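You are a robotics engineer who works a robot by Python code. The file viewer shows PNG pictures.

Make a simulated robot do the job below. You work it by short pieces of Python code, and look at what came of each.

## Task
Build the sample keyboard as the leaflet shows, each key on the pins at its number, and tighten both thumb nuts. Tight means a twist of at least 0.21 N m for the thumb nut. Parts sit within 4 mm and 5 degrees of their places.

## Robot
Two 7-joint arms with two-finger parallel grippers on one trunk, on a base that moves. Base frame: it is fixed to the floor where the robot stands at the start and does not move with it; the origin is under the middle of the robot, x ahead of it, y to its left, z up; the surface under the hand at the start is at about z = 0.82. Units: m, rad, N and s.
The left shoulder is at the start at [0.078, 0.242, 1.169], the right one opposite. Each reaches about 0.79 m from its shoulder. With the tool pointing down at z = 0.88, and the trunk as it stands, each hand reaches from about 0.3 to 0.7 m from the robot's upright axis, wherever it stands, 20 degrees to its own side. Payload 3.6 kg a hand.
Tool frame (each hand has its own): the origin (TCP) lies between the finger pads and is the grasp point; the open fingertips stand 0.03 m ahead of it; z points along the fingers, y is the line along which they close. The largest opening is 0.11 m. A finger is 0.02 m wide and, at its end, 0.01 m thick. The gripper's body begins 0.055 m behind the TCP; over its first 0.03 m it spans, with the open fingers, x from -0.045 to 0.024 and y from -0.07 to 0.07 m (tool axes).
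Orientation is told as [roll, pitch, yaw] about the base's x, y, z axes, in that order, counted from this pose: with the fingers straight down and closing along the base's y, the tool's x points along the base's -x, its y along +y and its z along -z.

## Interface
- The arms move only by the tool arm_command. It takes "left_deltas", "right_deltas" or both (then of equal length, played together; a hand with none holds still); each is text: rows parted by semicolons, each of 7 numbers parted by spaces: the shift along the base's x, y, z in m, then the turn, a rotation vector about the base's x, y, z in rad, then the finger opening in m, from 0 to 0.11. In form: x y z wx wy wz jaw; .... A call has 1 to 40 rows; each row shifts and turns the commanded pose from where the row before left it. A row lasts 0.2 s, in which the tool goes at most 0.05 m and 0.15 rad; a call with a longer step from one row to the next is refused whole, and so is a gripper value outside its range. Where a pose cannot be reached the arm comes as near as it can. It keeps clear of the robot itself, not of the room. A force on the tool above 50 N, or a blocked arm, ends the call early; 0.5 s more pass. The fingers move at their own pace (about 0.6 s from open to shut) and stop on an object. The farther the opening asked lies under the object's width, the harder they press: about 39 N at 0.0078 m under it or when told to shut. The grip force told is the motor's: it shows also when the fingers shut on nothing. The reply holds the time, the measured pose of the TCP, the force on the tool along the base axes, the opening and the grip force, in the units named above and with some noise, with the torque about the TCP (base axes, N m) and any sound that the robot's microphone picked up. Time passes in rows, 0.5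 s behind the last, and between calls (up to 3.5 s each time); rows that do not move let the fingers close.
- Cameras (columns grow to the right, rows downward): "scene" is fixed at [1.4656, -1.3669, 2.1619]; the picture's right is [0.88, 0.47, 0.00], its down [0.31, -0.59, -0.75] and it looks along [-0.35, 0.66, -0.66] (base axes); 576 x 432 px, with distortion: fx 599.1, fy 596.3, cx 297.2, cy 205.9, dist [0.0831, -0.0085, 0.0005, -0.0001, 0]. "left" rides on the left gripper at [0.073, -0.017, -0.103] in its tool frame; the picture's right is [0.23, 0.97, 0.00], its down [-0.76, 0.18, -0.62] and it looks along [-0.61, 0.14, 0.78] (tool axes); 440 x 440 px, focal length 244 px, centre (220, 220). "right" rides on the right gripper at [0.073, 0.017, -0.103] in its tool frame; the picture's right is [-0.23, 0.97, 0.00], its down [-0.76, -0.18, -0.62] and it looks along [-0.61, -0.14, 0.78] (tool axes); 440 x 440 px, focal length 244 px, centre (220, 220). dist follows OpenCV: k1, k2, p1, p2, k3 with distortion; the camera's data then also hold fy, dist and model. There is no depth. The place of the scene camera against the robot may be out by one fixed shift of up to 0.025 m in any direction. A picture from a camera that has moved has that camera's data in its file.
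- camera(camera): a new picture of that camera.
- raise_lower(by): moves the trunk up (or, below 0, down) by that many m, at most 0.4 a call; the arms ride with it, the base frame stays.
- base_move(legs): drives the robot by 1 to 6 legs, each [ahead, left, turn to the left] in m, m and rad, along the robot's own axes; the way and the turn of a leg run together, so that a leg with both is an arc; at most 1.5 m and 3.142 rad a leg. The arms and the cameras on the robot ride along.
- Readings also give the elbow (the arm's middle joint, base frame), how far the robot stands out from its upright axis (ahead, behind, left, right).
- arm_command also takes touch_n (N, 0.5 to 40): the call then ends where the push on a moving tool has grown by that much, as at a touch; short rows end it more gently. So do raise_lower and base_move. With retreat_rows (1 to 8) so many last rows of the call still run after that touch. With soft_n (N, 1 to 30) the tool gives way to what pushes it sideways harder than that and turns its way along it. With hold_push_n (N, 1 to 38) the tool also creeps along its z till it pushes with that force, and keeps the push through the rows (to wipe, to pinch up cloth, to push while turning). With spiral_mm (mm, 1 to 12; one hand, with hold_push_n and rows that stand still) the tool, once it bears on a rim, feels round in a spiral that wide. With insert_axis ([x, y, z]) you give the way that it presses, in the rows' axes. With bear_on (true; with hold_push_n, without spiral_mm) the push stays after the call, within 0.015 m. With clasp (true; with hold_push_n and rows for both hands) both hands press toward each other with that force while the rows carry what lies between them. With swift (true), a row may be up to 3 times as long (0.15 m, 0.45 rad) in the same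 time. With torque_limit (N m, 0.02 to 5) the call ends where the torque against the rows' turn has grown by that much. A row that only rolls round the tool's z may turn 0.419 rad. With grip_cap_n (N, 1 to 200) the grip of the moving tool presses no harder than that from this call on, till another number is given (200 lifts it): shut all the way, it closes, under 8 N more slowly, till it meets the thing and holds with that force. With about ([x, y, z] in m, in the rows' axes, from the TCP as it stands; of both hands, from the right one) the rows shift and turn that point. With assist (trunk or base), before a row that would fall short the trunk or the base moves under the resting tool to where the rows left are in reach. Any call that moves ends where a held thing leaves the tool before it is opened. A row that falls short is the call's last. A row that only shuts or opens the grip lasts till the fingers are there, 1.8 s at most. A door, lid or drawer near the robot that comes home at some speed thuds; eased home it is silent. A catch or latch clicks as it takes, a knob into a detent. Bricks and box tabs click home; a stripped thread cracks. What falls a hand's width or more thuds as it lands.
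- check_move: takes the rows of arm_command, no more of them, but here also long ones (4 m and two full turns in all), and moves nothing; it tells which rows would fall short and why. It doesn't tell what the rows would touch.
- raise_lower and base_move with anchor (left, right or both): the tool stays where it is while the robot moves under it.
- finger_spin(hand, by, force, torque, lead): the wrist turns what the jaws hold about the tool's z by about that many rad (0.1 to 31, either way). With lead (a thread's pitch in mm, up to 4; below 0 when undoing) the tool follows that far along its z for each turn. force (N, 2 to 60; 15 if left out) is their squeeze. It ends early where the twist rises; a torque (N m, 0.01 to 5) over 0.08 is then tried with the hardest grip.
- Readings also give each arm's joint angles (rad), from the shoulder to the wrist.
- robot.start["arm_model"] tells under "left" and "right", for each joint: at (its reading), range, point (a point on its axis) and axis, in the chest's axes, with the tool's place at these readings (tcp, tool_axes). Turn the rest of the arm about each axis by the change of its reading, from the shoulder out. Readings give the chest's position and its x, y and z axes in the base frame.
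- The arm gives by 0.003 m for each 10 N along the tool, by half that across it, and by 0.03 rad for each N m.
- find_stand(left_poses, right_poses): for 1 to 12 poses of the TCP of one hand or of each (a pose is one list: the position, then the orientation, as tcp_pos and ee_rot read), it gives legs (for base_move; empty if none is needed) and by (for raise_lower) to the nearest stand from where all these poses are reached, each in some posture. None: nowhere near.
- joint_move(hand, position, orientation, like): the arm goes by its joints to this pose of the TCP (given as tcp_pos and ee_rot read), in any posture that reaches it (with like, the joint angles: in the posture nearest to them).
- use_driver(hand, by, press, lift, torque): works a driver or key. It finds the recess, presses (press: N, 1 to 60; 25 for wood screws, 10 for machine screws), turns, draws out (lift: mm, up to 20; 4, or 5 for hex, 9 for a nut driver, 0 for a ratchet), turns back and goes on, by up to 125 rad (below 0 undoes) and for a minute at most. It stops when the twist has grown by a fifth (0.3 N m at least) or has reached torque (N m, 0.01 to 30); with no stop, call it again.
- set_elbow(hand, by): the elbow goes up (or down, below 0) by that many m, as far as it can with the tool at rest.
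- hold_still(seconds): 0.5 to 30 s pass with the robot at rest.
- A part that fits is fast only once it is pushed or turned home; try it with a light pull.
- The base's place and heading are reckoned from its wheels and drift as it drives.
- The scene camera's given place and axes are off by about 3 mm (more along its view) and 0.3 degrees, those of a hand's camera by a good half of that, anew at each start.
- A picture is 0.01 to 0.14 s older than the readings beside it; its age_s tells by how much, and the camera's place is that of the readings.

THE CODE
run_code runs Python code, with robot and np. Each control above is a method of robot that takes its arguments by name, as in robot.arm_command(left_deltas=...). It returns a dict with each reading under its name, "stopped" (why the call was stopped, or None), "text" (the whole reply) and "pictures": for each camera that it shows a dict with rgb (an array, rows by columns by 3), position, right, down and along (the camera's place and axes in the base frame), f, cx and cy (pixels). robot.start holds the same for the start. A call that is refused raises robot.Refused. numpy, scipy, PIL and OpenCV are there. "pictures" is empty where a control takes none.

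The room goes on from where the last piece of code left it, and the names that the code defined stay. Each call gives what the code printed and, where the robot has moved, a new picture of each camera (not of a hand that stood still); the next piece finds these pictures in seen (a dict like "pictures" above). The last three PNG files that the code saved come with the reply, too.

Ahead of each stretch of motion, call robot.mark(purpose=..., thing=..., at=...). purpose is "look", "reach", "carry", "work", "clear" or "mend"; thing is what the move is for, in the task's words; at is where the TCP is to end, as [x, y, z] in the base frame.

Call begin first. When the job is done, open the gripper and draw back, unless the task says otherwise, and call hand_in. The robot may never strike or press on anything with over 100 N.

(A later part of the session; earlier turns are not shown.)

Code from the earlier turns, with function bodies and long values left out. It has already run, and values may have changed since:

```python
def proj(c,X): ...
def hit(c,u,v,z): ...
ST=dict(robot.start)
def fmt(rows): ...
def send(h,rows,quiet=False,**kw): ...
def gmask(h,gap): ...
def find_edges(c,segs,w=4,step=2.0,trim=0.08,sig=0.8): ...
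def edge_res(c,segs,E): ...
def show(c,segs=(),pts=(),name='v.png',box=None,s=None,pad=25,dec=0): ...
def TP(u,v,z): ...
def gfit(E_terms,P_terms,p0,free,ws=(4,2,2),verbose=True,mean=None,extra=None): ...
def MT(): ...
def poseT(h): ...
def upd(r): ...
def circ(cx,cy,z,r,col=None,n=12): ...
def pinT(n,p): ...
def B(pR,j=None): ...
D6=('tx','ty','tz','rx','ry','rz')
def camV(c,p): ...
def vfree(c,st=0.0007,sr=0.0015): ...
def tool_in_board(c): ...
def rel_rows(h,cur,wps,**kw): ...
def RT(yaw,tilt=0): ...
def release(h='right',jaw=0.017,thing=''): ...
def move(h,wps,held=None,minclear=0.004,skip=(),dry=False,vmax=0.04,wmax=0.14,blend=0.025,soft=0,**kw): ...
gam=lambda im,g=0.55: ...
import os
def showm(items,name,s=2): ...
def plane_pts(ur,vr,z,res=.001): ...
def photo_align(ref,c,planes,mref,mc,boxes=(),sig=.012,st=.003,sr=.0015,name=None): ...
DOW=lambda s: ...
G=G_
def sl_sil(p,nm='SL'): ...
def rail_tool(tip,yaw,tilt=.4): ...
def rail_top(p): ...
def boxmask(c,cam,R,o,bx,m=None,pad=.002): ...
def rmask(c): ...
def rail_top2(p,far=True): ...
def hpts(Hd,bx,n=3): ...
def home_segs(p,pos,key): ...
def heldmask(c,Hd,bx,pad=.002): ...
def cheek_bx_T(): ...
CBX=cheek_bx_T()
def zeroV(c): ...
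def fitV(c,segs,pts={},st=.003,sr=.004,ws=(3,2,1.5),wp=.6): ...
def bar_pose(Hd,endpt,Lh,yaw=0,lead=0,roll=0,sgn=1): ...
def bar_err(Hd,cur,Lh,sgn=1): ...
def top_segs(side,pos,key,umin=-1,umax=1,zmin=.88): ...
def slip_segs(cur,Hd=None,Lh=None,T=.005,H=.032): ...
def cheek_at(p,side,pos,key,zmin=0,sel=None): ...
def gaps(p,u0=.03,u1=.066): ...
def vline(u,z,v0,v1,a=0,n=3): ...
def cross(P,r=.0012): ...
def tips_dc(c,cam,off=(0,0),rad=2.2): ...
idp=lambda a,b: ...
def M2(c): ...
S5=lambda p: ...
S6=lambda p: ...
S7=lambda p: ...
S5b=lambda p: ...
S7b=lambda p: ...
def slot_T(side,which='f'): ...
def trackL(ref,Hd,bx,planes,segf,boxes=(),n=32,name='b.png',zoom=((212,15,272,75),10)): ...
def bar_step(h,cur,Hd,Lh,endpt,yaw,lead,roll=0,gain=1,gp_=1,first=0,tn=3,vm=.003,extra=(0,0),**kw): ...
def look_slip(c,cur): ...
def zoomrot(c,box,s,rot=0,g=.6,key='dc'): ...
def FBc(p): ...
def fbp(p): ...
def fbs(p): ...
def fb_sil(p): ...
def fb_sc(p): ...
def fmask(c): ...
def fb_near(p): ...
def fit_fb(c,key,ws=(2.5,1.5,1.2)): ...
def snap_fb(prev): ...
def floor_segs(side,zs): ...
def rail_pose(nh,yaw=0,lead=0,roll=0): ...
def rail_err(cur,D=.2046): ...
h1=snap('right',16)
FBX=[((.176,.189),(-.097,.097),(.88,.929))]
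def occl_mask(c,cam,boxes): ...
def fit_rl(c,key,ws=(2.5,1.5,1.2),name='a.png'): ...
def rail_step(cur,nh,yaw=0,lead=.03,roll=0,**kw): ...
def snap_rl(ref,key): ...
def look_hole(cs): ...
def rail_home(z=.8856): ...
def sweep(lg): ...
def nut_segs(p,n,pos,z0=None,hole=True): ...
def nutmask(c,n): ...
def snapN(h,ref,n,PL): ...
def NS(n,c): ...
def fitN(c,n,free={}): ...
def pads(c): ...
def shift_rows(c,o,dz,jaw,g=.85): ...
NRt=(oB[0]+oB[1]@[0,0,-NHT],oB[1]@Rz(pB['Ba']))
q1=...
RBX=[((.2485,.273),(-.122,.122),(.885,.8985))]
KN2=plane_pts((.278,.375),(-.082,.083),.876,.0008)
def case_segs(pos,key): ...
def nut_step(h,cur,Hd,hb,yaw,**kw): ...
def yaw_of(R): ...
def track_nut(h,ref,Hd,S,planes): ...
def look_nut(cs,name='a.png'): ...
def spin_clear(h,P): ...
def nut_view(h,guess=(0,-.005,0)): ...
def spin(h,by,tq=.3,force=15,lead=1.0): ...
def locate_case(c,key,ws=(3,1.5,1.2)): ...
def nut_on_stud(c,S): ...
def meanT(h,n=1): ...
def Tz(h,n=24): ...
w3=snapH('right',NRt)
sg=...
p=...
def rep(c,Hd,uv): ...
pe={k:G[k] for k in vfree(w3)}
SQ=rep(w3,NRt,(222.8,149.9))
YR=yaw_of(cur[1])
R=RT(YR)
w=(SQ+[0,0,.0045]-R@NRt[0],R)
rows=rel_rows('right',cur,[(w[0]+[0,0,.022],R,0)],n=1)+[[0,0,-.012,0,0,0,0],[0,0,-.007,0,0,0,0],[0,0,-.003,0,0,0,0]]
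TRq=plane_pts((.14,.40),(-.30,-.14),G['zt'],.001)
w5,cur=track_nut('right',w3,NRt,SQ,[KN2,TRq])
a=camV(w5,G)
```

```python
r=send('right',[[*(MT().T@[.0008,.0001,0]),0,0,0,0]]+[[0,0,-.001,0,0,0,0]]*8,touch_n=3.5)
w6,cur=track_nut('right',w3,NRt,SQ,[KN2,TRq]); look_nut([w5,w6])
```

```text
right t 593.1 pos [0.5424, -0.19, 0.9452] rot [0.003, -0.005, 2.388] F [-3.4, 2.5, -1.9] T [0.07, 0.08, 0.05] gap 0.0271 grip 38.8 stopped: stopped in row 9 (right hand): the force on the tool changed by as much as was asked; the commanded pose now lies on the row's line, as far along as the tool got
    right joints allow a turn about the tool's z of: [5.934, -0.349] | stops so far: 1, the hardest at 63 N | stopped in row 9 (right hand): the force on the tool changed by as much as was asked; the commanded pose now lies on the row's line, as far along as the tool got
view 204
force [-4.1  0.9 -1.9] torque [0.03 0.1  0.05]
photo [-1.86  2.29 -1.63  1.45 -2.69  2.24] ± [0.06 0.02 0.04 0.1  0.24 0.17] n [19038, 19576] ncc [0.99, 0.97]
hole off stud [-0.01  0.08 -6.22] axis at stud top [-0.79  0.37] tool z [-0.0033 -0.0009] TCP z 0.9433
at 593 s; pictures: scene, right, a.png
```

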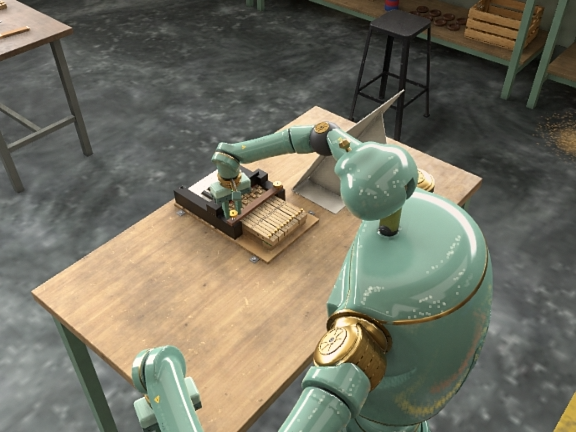

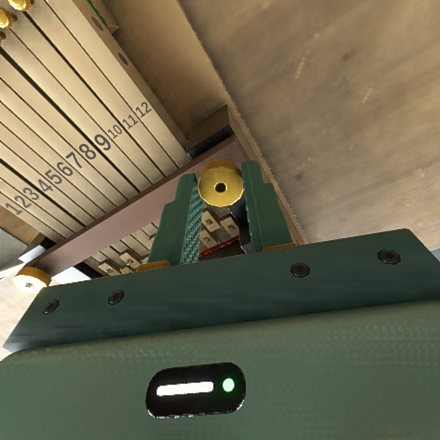

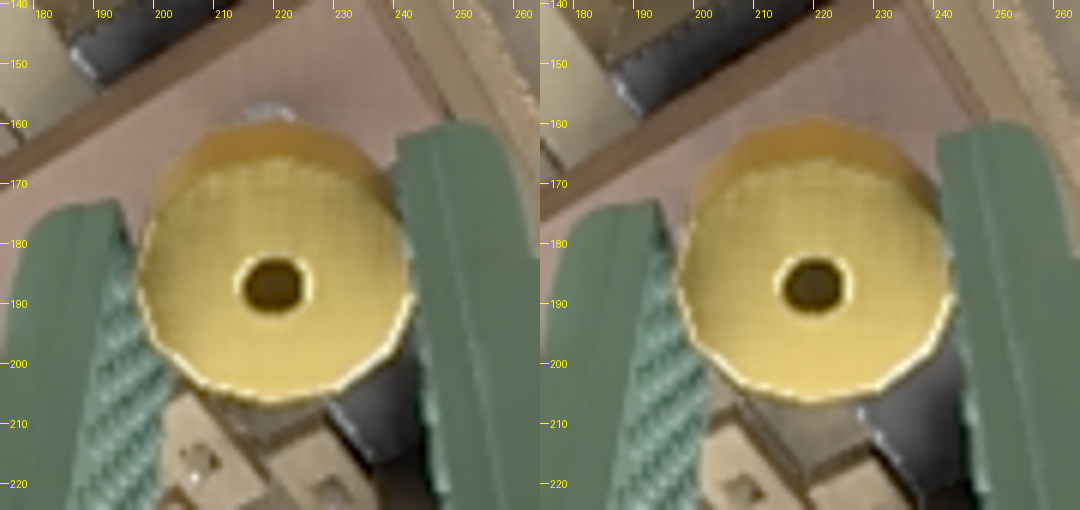

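```python
r=send('right',[[*(MT().T@[-.00025,.00005,-.001]),0,0,0,0]]+[[0,0,-.001,0,0,0,0]]*9,touch_n=5.5)
w7,cur=track_nut('right',w3,NRt,SQ,[KN2,TRq]); look_nut([w6,w7])
```

```text
right t 595.3 pos [0.5438, -0.1902, 0.9365] rot [0.0, -0.005, 2.388] F [0.3, 3.6, 1.1] T [0.12, -0.02, 0.01] gap 0.0271 grip 39.1 stopped: None
    right joints allow a turn about the tool's z of: [5.934, -0.349] | stops so far: 1, the hardest at 63 N
view 205
force [-1.2  3.4  1.1] torque [0.12 0.03 0.01]
photo [-2.31  2.89 -0.69  0.34 -2.06  3.14] ± [0.06 0.02 0.04 0.11 0.24 0.18] n [18169, 18915] ncc [0.99, 0.95]
hole off stud [ -0.57   0.21 -13.81] axis at stud top [-1.36  0.5 ] tool z [-0.001  -0.0002] TCP z 0.9358
at 595 s; pictures: scene, right, a.png
```

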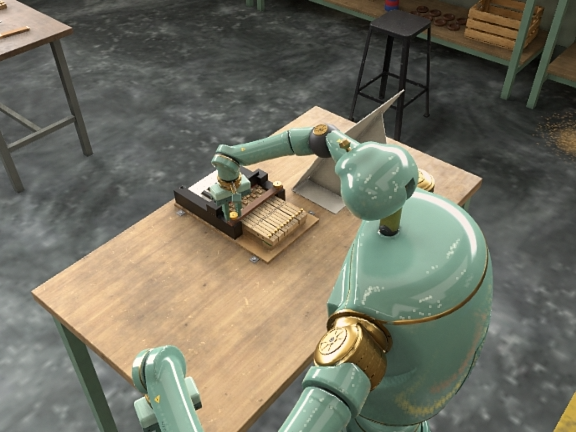

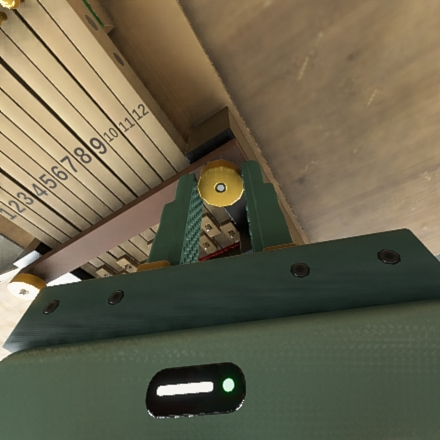

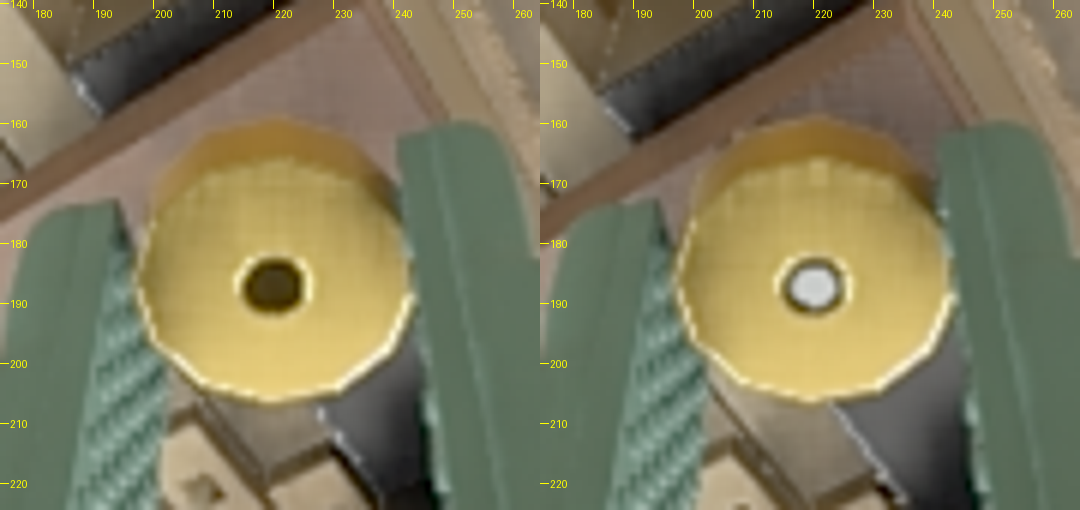

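```python
spin_clear('right',np.array([*SQ[:2],.932]))
robot.mark(purpose='work',thing='right thumb nut',at=TP(*SQ[:2],.932).tolist())
r=spin('right',22,tq=.1,lead=1.0)
w8=nut_view('right',(-.002,.0025,-.001)); look_nut([w7,w8],'b.png')
```

```text
{'leaf': 197, 'CLb': 133, 'CRb': 18, 'fall': 30, 'rail': 4}
dt 59.3 stopped: None
['time_s: 654.6', 'right_tcp_pos: [0.5439, -0.1907, 0.934]', 'right_ee_rot: [-0.009, 0.012, -3.031]', 'right_wrist_force: [-0.2, 0.7, -0.4]', 'right_mean force: [-0.22, 0.08, -0.41]', 'right_torque: [0.0, 0.0, -0.03]', 'right_finger_gap: 0.0423', 'right_finger_force: 0.1', 'right_joint angles: [1.382, 0.665, -1.436, 0.991, -2.265, 1.709, 2.745]', 'right_elbow: [0.8268, -0.1537, 1.1739]', 'stops so far: 1, the hardest at 63 N', 'fingers rolled: 21.118', 'strokes: 7']
elbow [0.51 0.04 1.18] arm axis to leaflet 0.196 q [1.382, 0.665, -1.436, 0.991, -2.265, 1.709, 2.745]
view 206
at 655 s; pictures: scene, right, b.png
```

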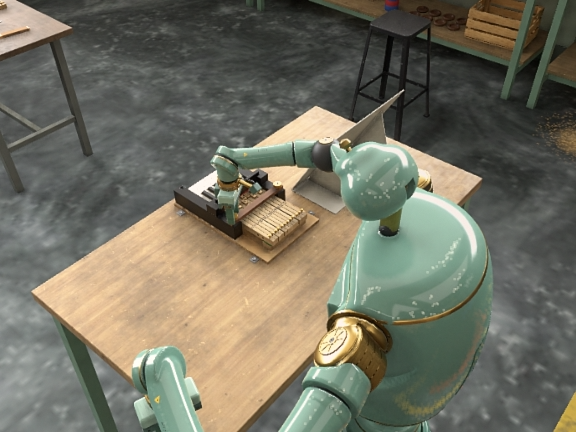

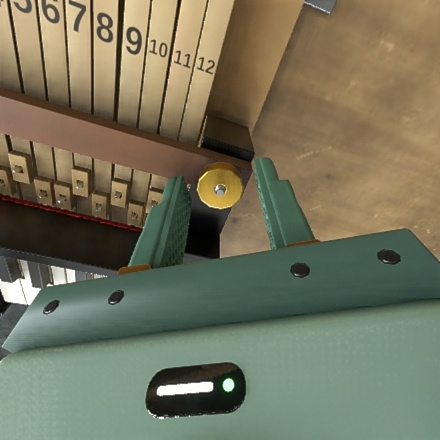

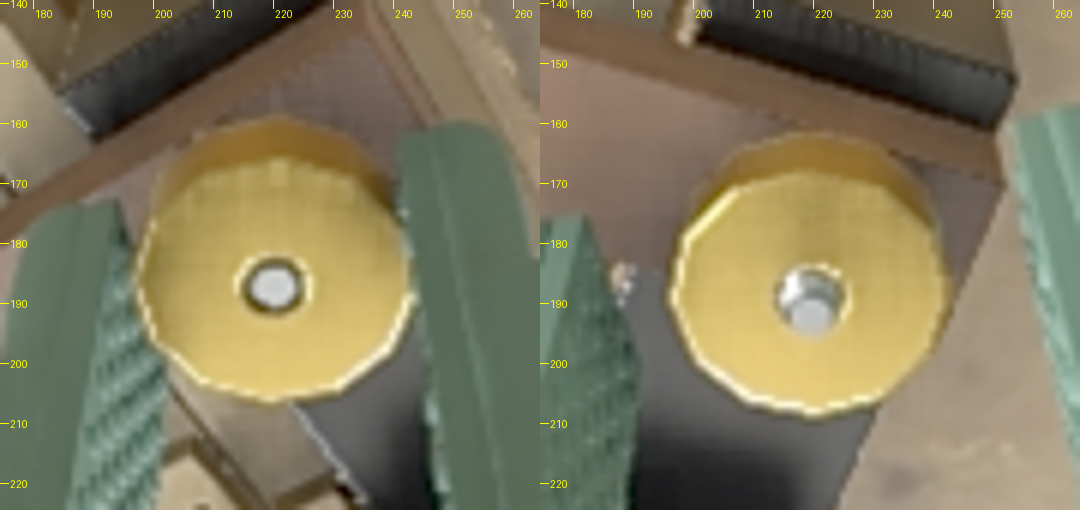

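```python
def nut_on_stud(c,S):
    a=camV(c,G); ps=a['position']; best=None
    t_,R_=tool_in_board(c); uv0=(217,183) if c['hand']=='left' else (220,188); q=hit(a,*uv0,.912)
    cb={**c,'mask':gmask(c['hand'],c['gap'])}
    for an in np.arange(0,.52,.105):
        p0={**G,'Cu':q[0],'Cv':q[1],'Ca':an,'Nz':.912-G['NH']}; sg=lambda p:nut_segs(p,'C',ps,z0=p['Nz'],hole=False)[:12]
        p=gfit([(lambda p:camV(cb,p),sg,1)],[],p0,{'Cu':.002,'Cv':.002,'Ca':.1,'Nz':.004},ws=(3,1.5),verbose=False)
        E=find_edges(camV(cb,p),sg(p),1.5); e=np.mean(np.minimum(np.abs(edge_res(camV(cb,p),sg(p),E)),1))
        if best is None or e<best[0]: best=(e,p)
    p=best[1]; top=np.array([p['Cu'],p['Cv'],p['Nz']+p['NH']]); d=top-ps; k=((S[:2]-ps[:2])@d[:2])/(d[:2]@d[:2]); z2=ps[2]+d[2]*k
    c['nut']=(ps+d*k,p['Ca']%(np.pi/6))
    print(c['id'],'res',round(best[0],2),'top by size',(top*1000).round(2),'top on stud axis z',round(z2*1000,2),'angle',round(p['Ca']%(np.pi/6),3),'tool',(t_*1000).round(1),(R_[:2,2]*1000).round(0),'yaw',round(yaw_of(R_),3))
    uv=proj(a,top)[0].astype(int); return ({**a,'flt':c['dc']},sg(p)+circ(*S[:2],.9147,.002,n=12),(uv[0]-28,uv[1]-32,uv[0]+28,uv[1]+26),9)
def locR(c,prev):
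    for j,a_ in enumerate(D6): G['V%d'%c['id']+a_]=G['V%d'%prev['id']+a_] if j<3 or j==5 else 0.
    G.update(photo_align(w3,c,[KN2,TRq],w3['mask2'],c['mask2'],CBX+FBX+RBX,st=.01,sr=.006))
locR(w8,w7); SNR=np.array([.2600,-.1019])
showm([nut_on_stud(w7,SNR),nut_on_stud(w8,SNR)],'a.png'); os.remove('_t.png')
```

```text
photo [-2.57  2.58 -0.53  0.77 -2.03  2.57] ± [0.11 0.03 0.06 0.19 0.61 0.36] n [7536, 10201] ncc [0.96, 0.98]
205 res 0.09 top by size [ 259.22 -101.52  913.79] top on stud axis z 915.21 angle 0.184 tool [ 259.  -101.5  935.8] [-1. -0.] yaw 2.803
206 res 0.23 top by size [ 259.78 -101.5   910.73] top on stud axis z 910.9 angle 0.047 tool [ 260.8 -102.5  932.6] [ 8. 15.] yaw -2.612
at 655 s; pictures: a.png
```

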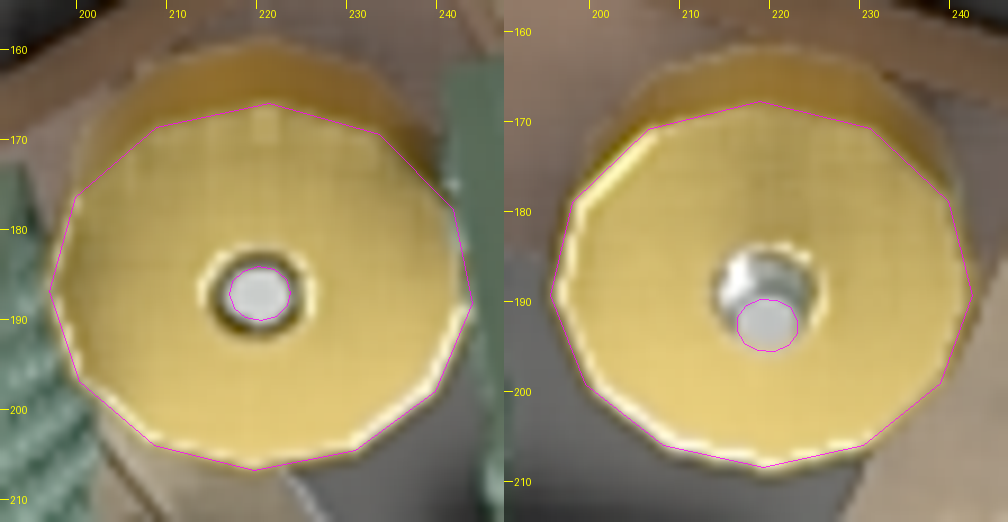

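```python
cur=tool_in_board(w8); Y=.047+9*np.pi/6
rows=rel_rows('right',cur,[(np.array([.2600,-.1019,.932]),RT(Y),.036)],wmax=.14); print(len(rows),robot.check_move(right_deltas=fmt(rows))['text'])
r=send('right',rows)
w9=nut_view('right'); locR(w9,w8); showm([nut_on_stud(w9,SNR)],'a.png'); os.remove('_t.png')
```

```text
9 every row is in reach
right t 656.7 pos [0.5407, -0.1892, 0.9333] rot [0.004, -0.004, -1.94] F [0.0, -1.4, -0.5] T [0.0, 0.0, 0.01] gap 0.0366 grip 0.0 stopped: None
    right joints allow a turn about the tool's z of: [1.396, -4.712] | stops so far: 1, the hardest at 63 N
view 207
photo [-2.5   2.72 -0.88  1.82 -6.24 -4.74] ± [0.13 0.03 0.09 0.19 0.7  0.29] n [7066, 2919] ncc [0.99, 0.98]
207 res 0.19 top by size [ 260.11 -100.81  912.54] top on stud axis z 910.73 angle 0.07 tool [ 258.8 -102.2  931.7] [ 8. -2.] yaw -1.532
at 657 s; pictures: scene, right, a.png
```

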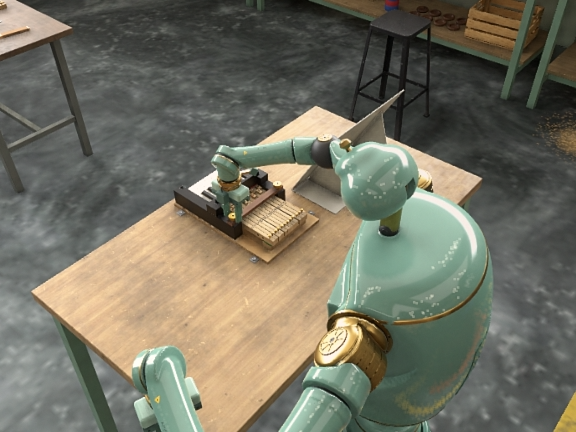

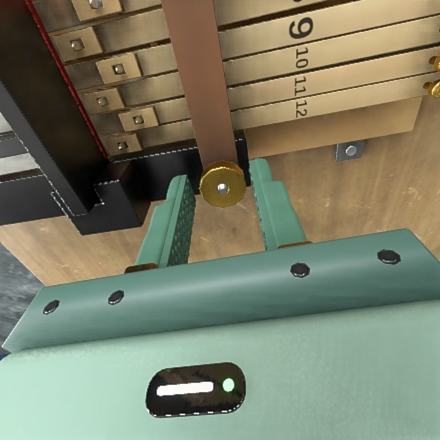

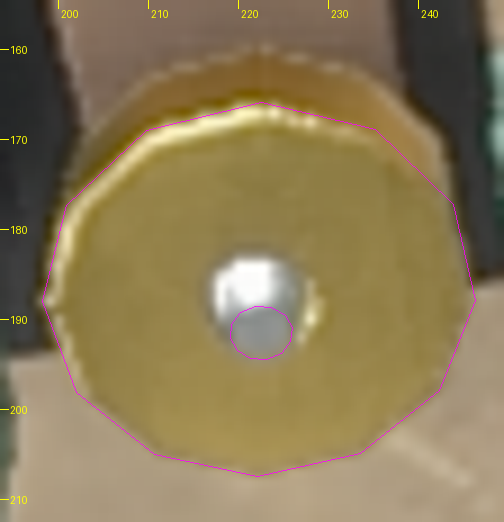

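```python
r=send('right',[[*(MT().T@[.0008,.0002,0]),0,0,0,.036],[0,0,0,0,0,0,.036],[0,0,0,0,0,0,0]]); T0=ST['right_torque'][2]; y0=ST['right_ee_rot'][2]
r=send('right',[[0,0,0,0,0,-.025,0]]*20,torque_limit=.3); print('turned',round(ST['right_ee_rot'][2]-y0,3),'Tz',T0,'->',ST['right_torque'][2])
w10=nut_view('right'); locR(w10,w9); showm([nut_on_stud(w10,SNR)],'a.png'); os.remove('_t.png')
```

```text
right t 657.6 pos [0.5433, -0.1899, 0.9323] rot [0.002, -0.006, -1.939] F [-2.0, 0.4, 0.1] T [-0.02, 0.04, 0.03] gap 0.026 grip 39.5 stopped: None
    right joints allow a turn about the tool's z of: [1.396, -4.712] | stops so far: 1, the hardest at 63 N
right t 662.0 pos [0.543, -0.1911, 0.9322] rot [0.002, -0.002, -2.438] F [-1.0, -0.5, 1.2] T [0.05, -0.01, 0.02] gap 0.0249 grip 39.1 stopped: None
    right joints allow a turn about the tool's z of: [0.873, -5.236] | stops so far: 1, the hardest at 63 N
turned -0.499 Tz 0.03 -> 0.02
view 208
photo [-2.78  2.57 -0.54  1.16 -1.23  6.74] ± [0.12 0.05 0.11 0.28 0.65 0.55] n [4585, 4332] ncc [0.97, 0.96]
208 res 0.31 top by size [ 260.84 -101.28  912.29] top on stud axis z 910.65 angle 0.492 tool [ 260.2 -101.8  932.4] [ 1. -3.] yaw -2.017
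at 662 s; pictures: scene, right, a.png
```

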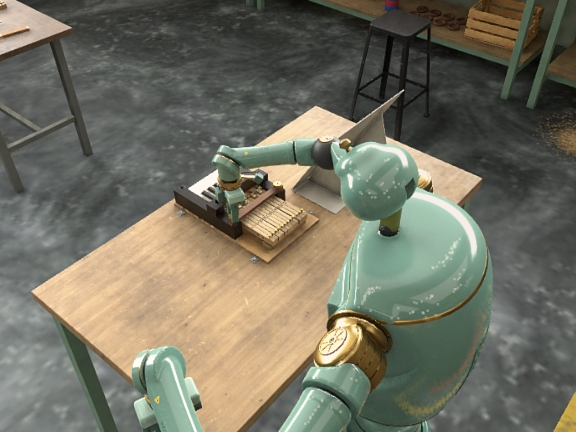

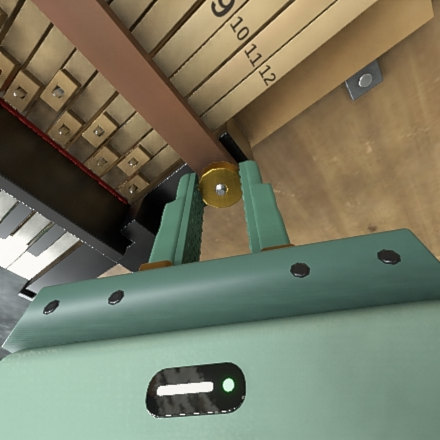

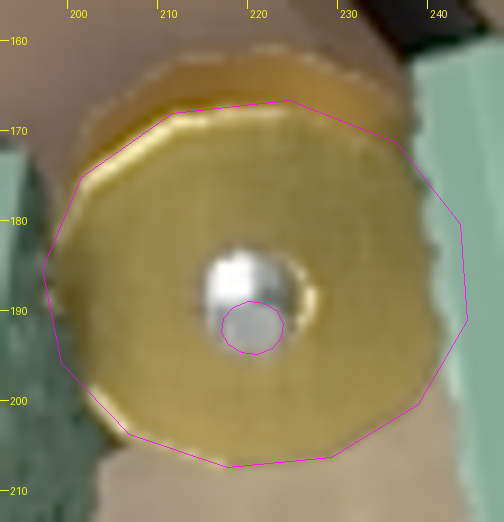

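```python
T0=ST['right_torque'][2]; y0=ST['right_ee_rot'][2]
r=send('right',[[0,0,0,0,0,-.055,0]]*10,torque_limit=.3); print('turned',round(ST['right_ee_rot'][2]-y0,3),'Tz',T0,'->',ST['right_torque'][2])
w11=nut_view('right'); locR(w11,w10); showm([nut_on_stud(w11,SNR)],'a.png'); os.remove('_t.png')
```

```text
right t 664.4 pos [0.543, -0.1912, 0.9321] rot [0.002, -0.003, -2.99] F [1.3, -0.7, -0.2] T [0.02, 0.04, 0.03] gap 0.0249 grip 39.4 stopped: None
    right joints allow a turn about the tool's z of: [0.349, -5.76] | stops so far: 1, the hardest at 63 N
turned -0.552 Tz 0.02 -> 0.03
view 209
photo [-3.32  3.53 -2.06 -0.   -2.85  7.45] ± [0.11 0.03 0.06 0.21 0.62 0.36] n [6857, 11541] ncc [0.96, 0.97]
209 res 0.11 top by size [ 260.32 -101.16  911.84] top on stud axis z 910.93 angle 0.457 tool [ 260.2 -101.8  932. ] [ 1. -1.] yaw -2.568
at 664 s; pictures: scene, right, a.png
```

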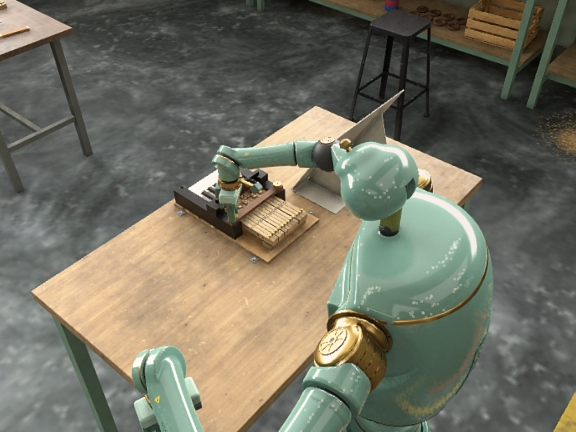

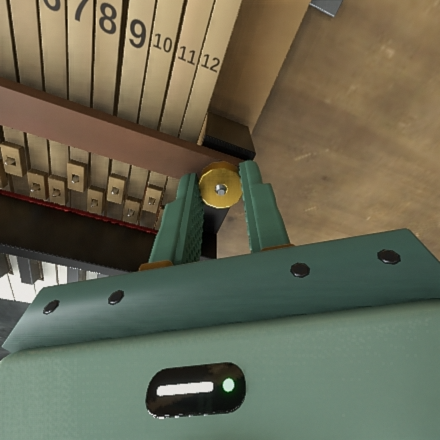

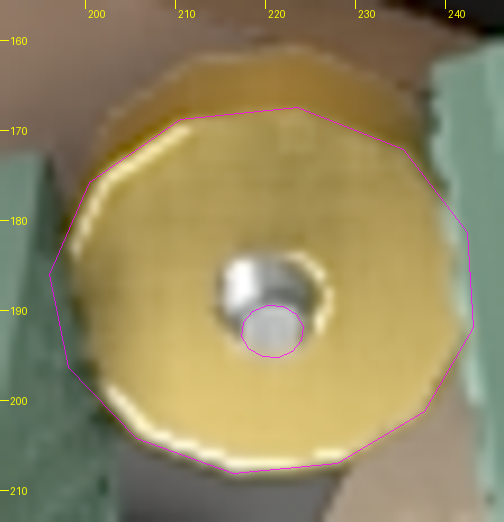

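```python
T0=ST['right_torque'][2]; y0=ST['right_ee_rot'][2]
r=send('right',[[0,0,0,0,0,-.052,0]]*5,torque_limit=.3); print('turned',round((ST['right_ee_rot'][2]-y0+np.pi)%(2*np.pi)-np.pi,3),'Tz',T0,'->',ST['right_torque'][2])
w12=nut_view('right'); locR(w12,w11); showm([nut_on_stud(w11,SNR),nut_on_stud(w12,SNR)],'a.png'); os.remove('_t.png')
```

```text
right t 665.7 pos [0.543, -0.1912, 0.9321] rot [0.001, -0.005, 3.034] F [-2.3, -1.3, -0.1] T [-0.04, -0.01, 0.05] gap 0.0249 grip 38.9 stopped: None
    right joints allow a turn about the tool's z of: [0.175, -6.109] | stops so far: 1, the hardest at 63 N
turned -0.259 Tz 0.03 -> 0.05
view 210
photo [-3.31  2.97  0.41 -1.3  -7.78  4.96] ± [0.1  0.03 0.06 0.19 0.54 0.29] n [8802, 16089] ncc [0.98, 0.97]
209 res 0.11 top by size [ 260.32 -101.16  911.84] top on stud axis z 910.93 angle 0.457 tool [ 260.2 -101.8  932. ] [ 1. -1.] yaw -2.568
210 res 0.16 top by size [ 259.93 -101.21  911.4 ] top on stud axis z 911.42 angle 0.213 tool [ 259.8 -101.6  931.8] [ 5. -4.] yaw -2.829
at 666 s; pictures: scene, right, a.png
```

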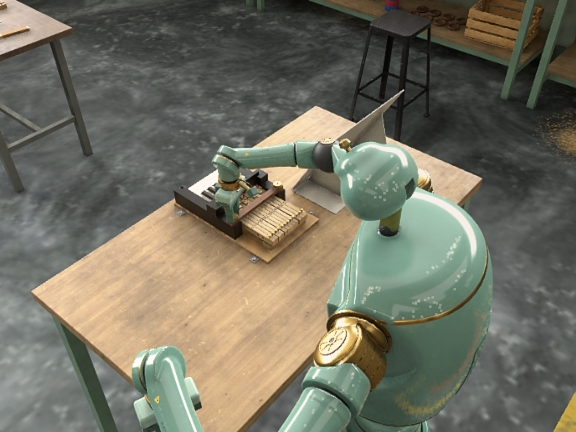

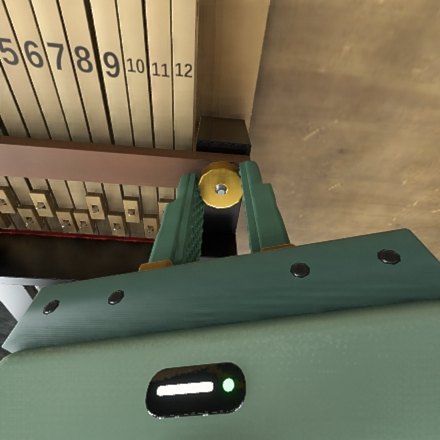

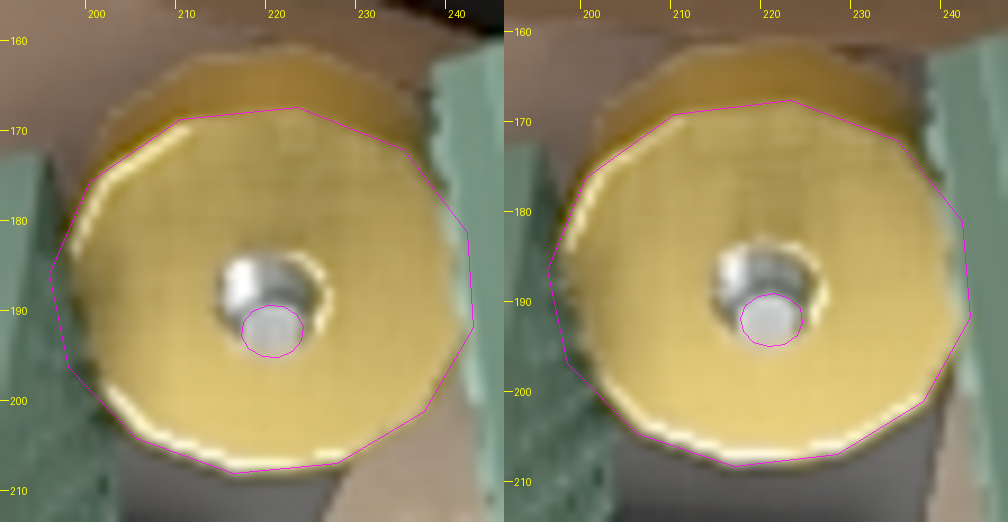

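```python
r=spin('right',12,tq=.22,lead=1.0)
w13=nut_view('right'); locR(w13,w12); showm([nut_on_stud(w12,SNR),nut_on_stud(w13,SNR)],'a.png'); os.remove('_t.png')
```

```text
dt 62.0 stopped: None
['time_s: 727.7', 'right_tcp_pos: [0.543, -0.1911, 0.9317]', 'right_ee_rot: [-0.002, 0.017, -1.077]', 'right_wrist_force: [1.1, -0.1, 0.3]', 'right_mean force: [-0.15, -0.12, 0.21]', 'right_torque: [-0.02, 0.01, 0.0]', 'right_finger_gap: 0.04', 'right_finger_force: 0.0', 'right_joint angles: [1.471, 0.681, -1.632, 1.014, -2.087, 1.581, 0.869]', 'right_elbow: [0.8246, -0.1503, 1.192]', 'stops so far: 1, the hardest at 63 N', 'fingers rolled: 10.297', 'strokes: 8']
elbow [0.5  0.05 1.19] arm axis to leaflet 0.201 q [1.471, 0.681, -1.632, 1.014, -2.087, 1.581, 0.869]
view 211
photo [-2.62  0.32 -0.74  6.56  0.83  5.91] ± [0.09 0.03 0.06 0.21 0.44 0.19] n [12278, 11936] ncc [0.94, 0.95]
210 res 0.16 top by size [ 259.93 -101.21  911.4 ] top on stud axis z 911.42 angle 0.213 tool [ 259.8 -101.6  931.8] [ 5. -4.] yaw -2.829
211 res 0.12 top by size [ 259.52 -101.7   911.53] top on stud axis z 910.75 angle 0.248 tool [ 260.3 -102.4  931.5] [-14.  15.] yaw -0.659
at 728 s; pictures: scene, right, a.png
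```

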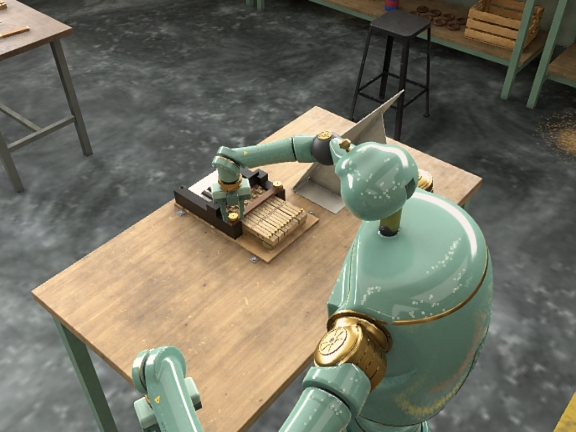

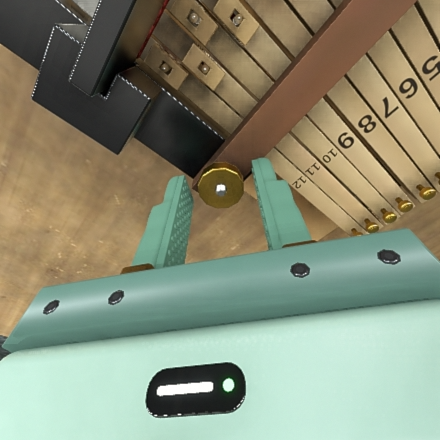

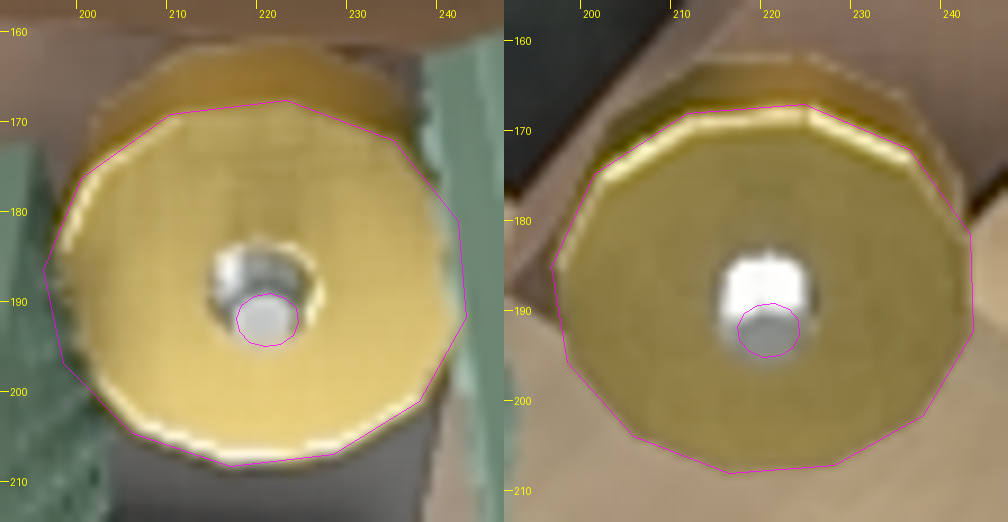

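```python
cur=tool_in_board(w13); Y=yaw_of(cur[1])
rows=rel_rows('right',cur,[(np.array([.2600,-.1019,.9318]),RT(Y),.036)],n=1)+[[0,0,0,0,0,0,.036],[0,0,0,0,0,0,0]]; print(np.round(rows,4))
r=send('right',rows); T0=ST['right_torque'][2]; y0=ST['right_ee_rot'][2]
r=send('right',[[0,0,0,0,0,-.008,0]]*12,torque_limit=.28); print('turned',round(ST['right_ee_rot'][2]-y0,3),'Tz',T0,'->',ST['right_torque'][2])
w14=nut_view('right'); locR(w14,w13); showm([nut_on_stud(w13,SNR),nut_on_stud(w14,SNR)],'a.png'); os.remove('_t.png')
```

```text
[[-0.0001  0.0005  0.0003 -0.0198 -0.0065  0.      0.036 ]
 [ 0.      0.      0.      0.      0.      0.      0.036 ]
 [ 0.      0.      0.      0.      0.      0.      0.    ]]
right t 728.9 pos [0.5425, -0.1888, 0.9338] rot [-0.013, -0.012, -1.079] F [1.3, 1.2, 0.3] T [0.0, -0.2, 0.01] gap 0.0266 grip 39.0 stopped: None
    right joints allow a turn about the tool's z of: [2.269, -3.84] | stops so far: 1, the hardest at 63 N
right t 730.0 pos [0.5426, -0.189, 0.9338] rot [-0.011, -0.006, -1.086] F [-0.7, -0.3, -0.7] T [-0.09, 0.13, 0.12] gap 0.0266 grip 39.2 stopped: stopped in row 4 (right hand): the torque grew by the amount asked; the commanded pose is now the measured one
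    right joints allow a turn about the tool's z of: [2.269, -3.84] | stops so far: 1, the hardest at 63 N | stopped in row 4 (right hand): the torque grew by the amount asked; the commanded pose is now the measured one
turned -0.007 Tz 0.01 -> 0.12
view 212
photo [-0.64  5.24 -2.22 -9.56 -0.32  1.77] ± [0.1  0.05 0.07 0.27 0.54 0.24] n [12110, 12909] ncc [0.92, 0.91]
211 res 0.12 top by size [ 259.52 -101.7   911.53] top on stud axis z 910.75 angle 0.248 tool [ 260.3 -102.4  931.5] [-14.  15.] yaw -0.659
212 res 0.12 top by size [259.64 -99.98 912.36] top on stud axis z 909.64 angle 0.249 tool [ 260.1 -100.3  931.2] [ -2. -21.] yaw -0.672
at 730 s; pictures: scene, right, a.png
```

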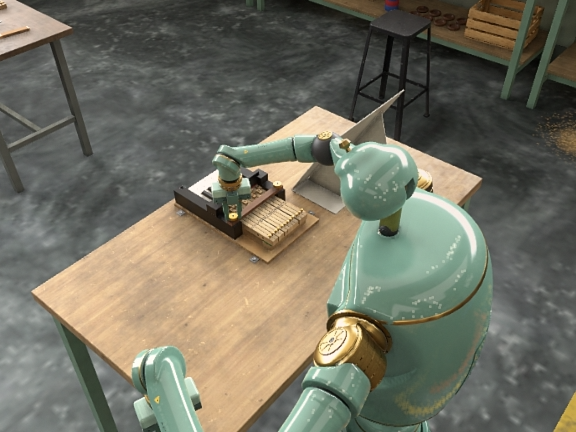

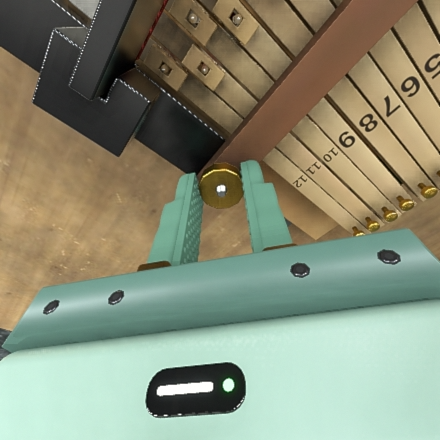

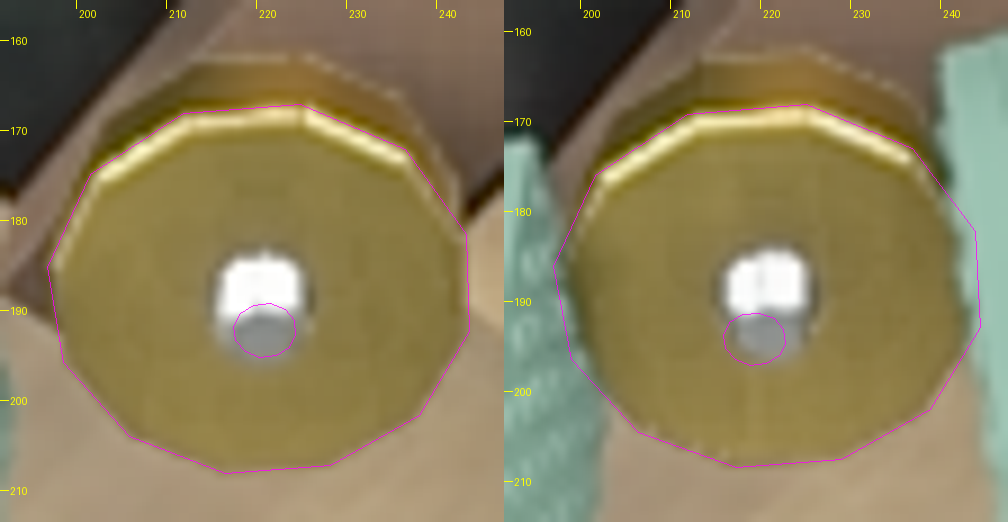

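```python
for i in range(4):
    r=send('right',[[0,0,0,0,0,-.003,0]]*3,quiet=True,torque_limit=.35); print('turned',round(ST['right_ee_rot'][2]-y0,3),'T',ST['right_torque'],'gap',ST['right_finger_gap'],r['stopped'])
    if ST['right_torque'][2]>=.28: break
w15=nut_view('right'); locR(w15,w14); nut_on_stud(w15,SNR);
```

```text
turned -0.006 T [0.06, -0.16, 0.28] gap 0.0266 None
view 213
photo [-2.07  2.77 -0.89  2.72 -2.78  6.08] ± [0.09 0.04 0.06 0.21 0.46 0.19] n [12647, 12750] ncc [0.94, 0.97]
213 res 0.12 top by size [ 258.93 -100.91  912.72] top on stud axis z 910.41 angle 0.222 tool [ 259.2 -101.2  932. ] [-0. -9.] yaw -0.667
at 731 s; pictures: scene
```

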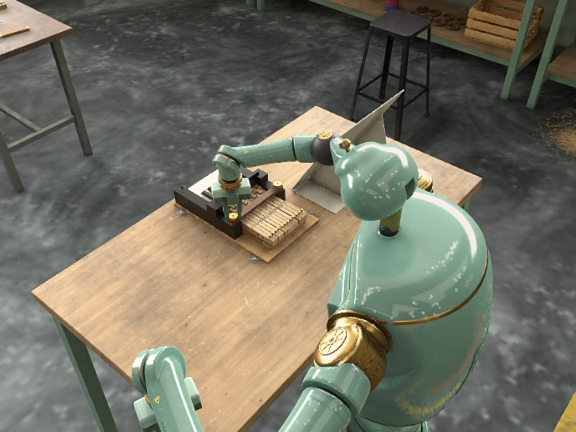

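```python
for i in range(3):
    r=upd(robot.hold_still(seconds=.5)); print(ST['right_torque'],ST['right_ee_rot'],ST['right_finger_gap'],ST['right_mean force'])
w16=nut_view('right'); locR(w16,w15); nut_on_stud(w16,SNR);
```

```text
[-0.03, -0.06, 0.22] [-0.012, -0.005, -1.089] 0.0266 [-2.05, -1.02, 1.19]
[-0.05, 0.07, 0.25] [-0.012, -0.005, -1.089] 0.0266 [-2.15, -0.68, 1.36]
[-0.03, 0.25, 0.21] [-0.012, -0.005, -1.089] 0.0266 [-2.88, -1.0, 1.55]
view 214
photo [-1.76  0.12 -0.17  6.31  0.6   4.85] ± [0.09 0.04 0.06 0.22 0.45 0.19] n [12666, 12726] ncc [0.95, 0.96]
214 res 0.12 top by size [ 259.32 -101.31  912.42] top on stud axis z 910.99 angle 0.225 tool [ 259.6 -101.5  932. ] [-6. -6.] yaw -0.67
at 732 s; pictures: scene
```

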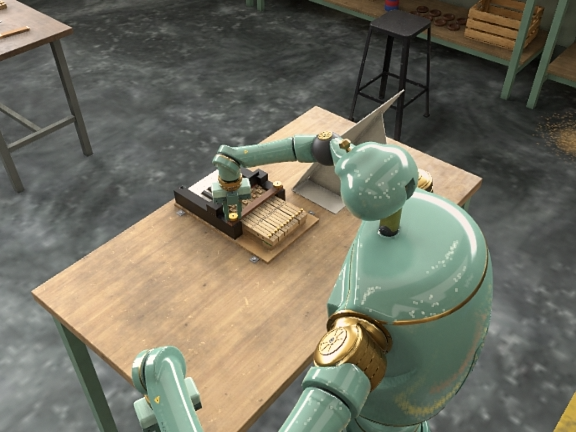

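```python
for i in range(6):
    r=send('right',[[0,0,0,0,0,-.005,0]]*3,quiet=True,torque_limit=.3); print('turned',round(ST['right_ee_rot'][2]-y0,3),'T',ST['right_torque'],'gap',ST['right_finger_gap'],r['stopped'])
    if ST['right_torque'][2]>=.33 or r['stopped']: break
r=upd(robot.hold_still(seconds=.5)); print(ST['right_torque'])
w17=nut_view('right'); locR(w17,w16); nut_on_stud(w17,SNR);
```

```text
turned -0.017 T [0.09, -0.19, 0.26] gap 0.0266 None
turned -0.03 T [-0.03, 0.11, 0.36] gap 0.0266 None
[-0.02, 0.16, 0.35]
view 215
photo [ 2.13  5.32 -4.01 -9.45 11.98 -1.59] ± [0.11 0.06 0.07 0.32 0.57 0.27] n [12258, 12816] ncc [0.73, 0.95]
215 res 0.13 top by size [ 261.83 -100.38  910.23] top on stud axis z 909.92 angle 0.221 tool [ 262.4 -100.5  929.4] [-17. -19.] yaw -0.7
at 734 s; pictures: scene
```

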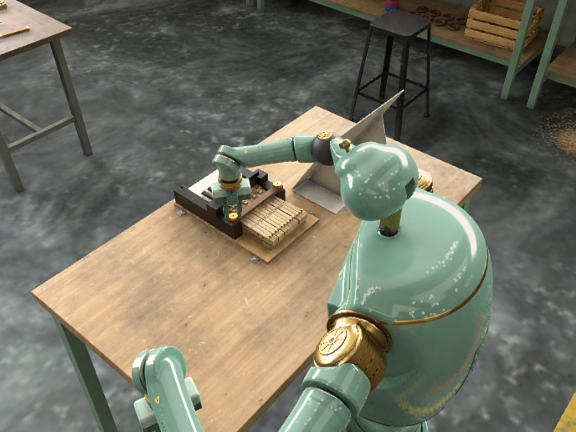

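```python
release('right',jaw=.042,thing='right thumb nut'); print(ST['right_torque'])
w18=nut_view('right'); locR(w18,w13); i18=nut_on_stud(w18,SNR)
pr,Rr=poseT('right')
wr=[B((pr+[0,0,.06],Rr),.044),B(((.38,-.06,1.08),RT(-1.1)),.05),B(((.54,.02,1.15),RT(-1.6)),.05)]
robot.mark(purpose='clear',thing='right thumb nut',at=TP(.54,.02,1.15).tolist())
r=move('right',wr,skip=('studR','rail'))
showm([i18],'a.png'); os.remove('_t.png')
```

```text
gap 0.0425 F [-0.1, 0.1, -0.4]
[0.0, 0.02, 0.04]
view 216
photo [-2.44  3.16 -1.93 -3.49 -9.04  3.29] ± [0.09 0.03 0.07 0.23 0.52 0.21] n [11872, 10711] ncc [0.95, 0.96]
216 res 0.2 top by size [ 258.9  -100.55  912.44] top on stud axis z 909.69 angle 0.178 tool [259.5 -99.8 932.1] [  4. -13.] yaw -0.706
12 rows: every row is in reach
clear(mm,row): {'hand-keys': (33, 1), 'hand-CR': (36, 1), 'hand-CRb': (29, 1)}
right t 737.7 pos [0.8487, -0.1882, 1.1463] rot [-0.005, -0.004, -2.011] F [0.1, -0.1, 0.1] T [0.0, -0.03, 0.01] gap 0.0493 grip 0.2 stopped: None
    right joints allow a turn about the tool's z of: [1.047, -4.887] | stops so far: 1, the hardest at 63 N
elbow [0.69 0.26 1.25] arm axis to leaflet 0.304 q [1.874, 1.618, -1.393, 2.372, -2.155, 2.321, 1.857]
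at 738 s; pictures: scene, right, a.png
```

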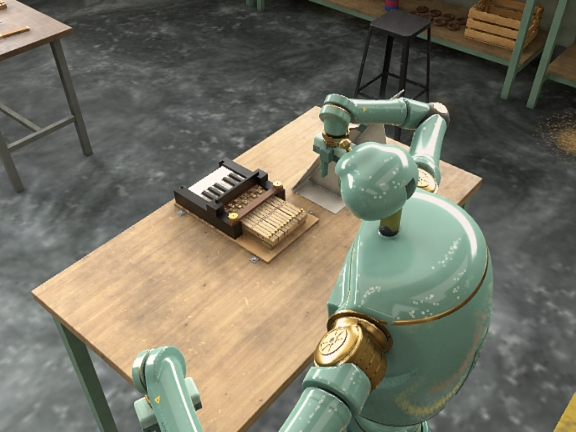

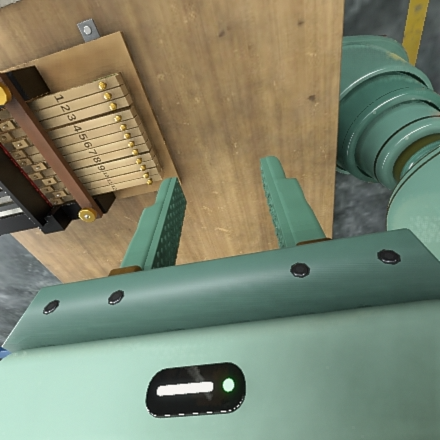

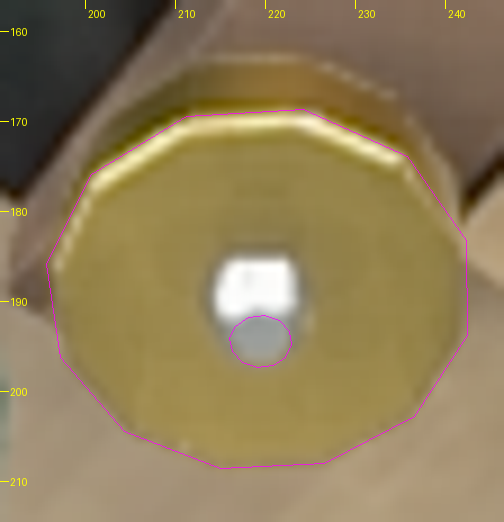

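```python
from PIL import Image
r = robot.camera(camera="scene")
p = r["pictures"]["scene"]
Image.fromarray(p["rgb"]).resize((1152,864), Image.LANCZOS).save("/tmp/final_scene.png")
r2 = robot.camera(camera="right")
Image.fromarray(r2["pictures"]["right"]["rgb"]).resize((880,880), Image.LANCZOS).save("/tmp/final_right.png")
print(r2["text"][:1500])
```

```text
taken
at 738 s; pictures: final_scene.png, final_right.png
```

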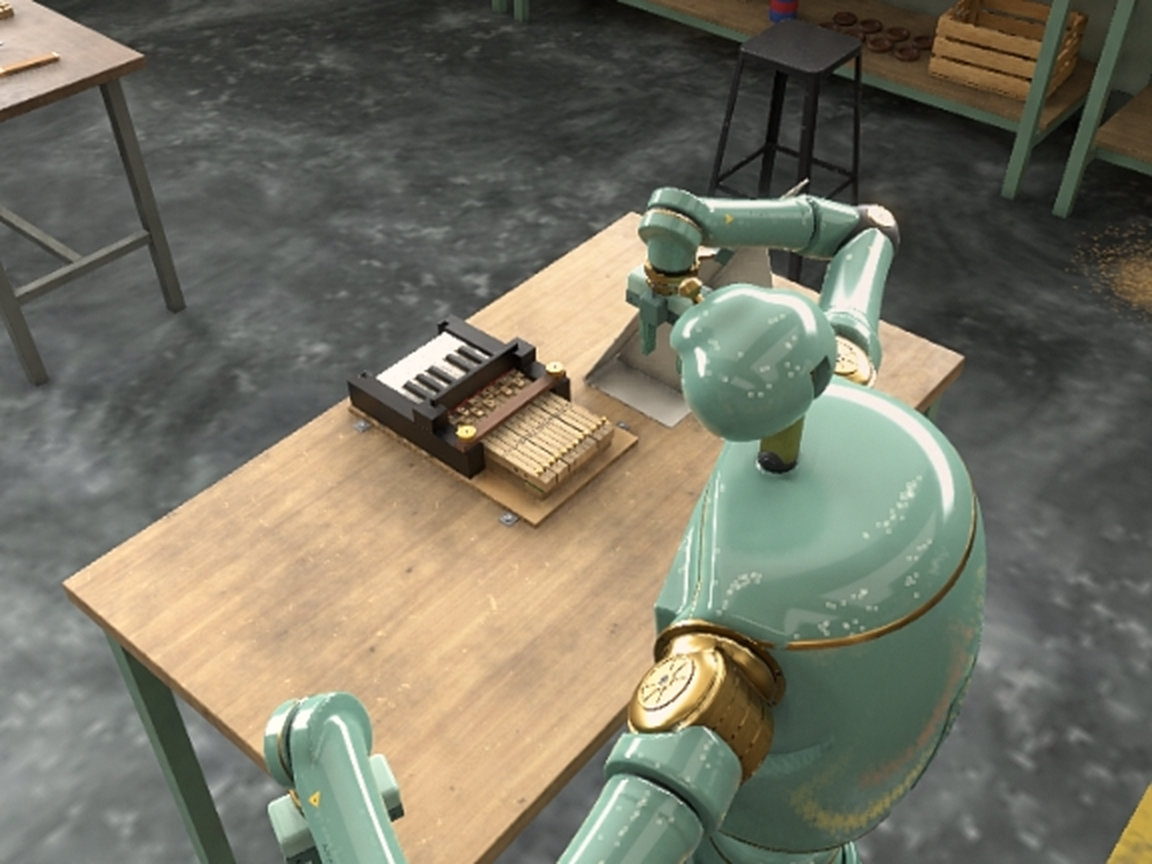

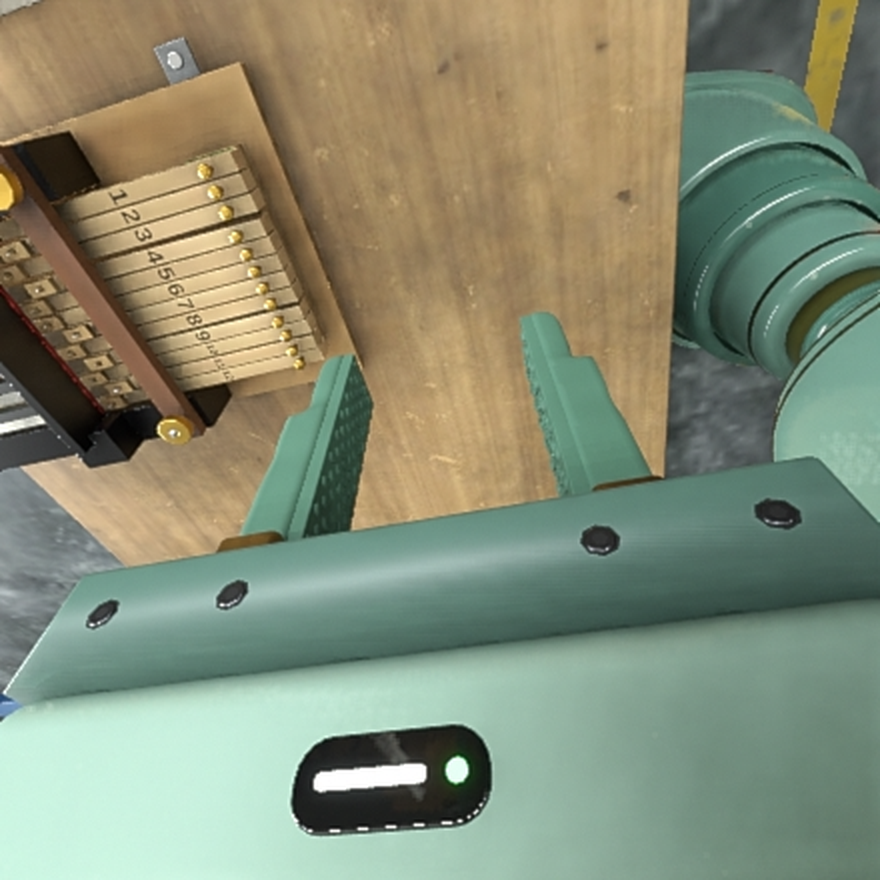

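Request:
hand_in()

```text
Handed in.
```

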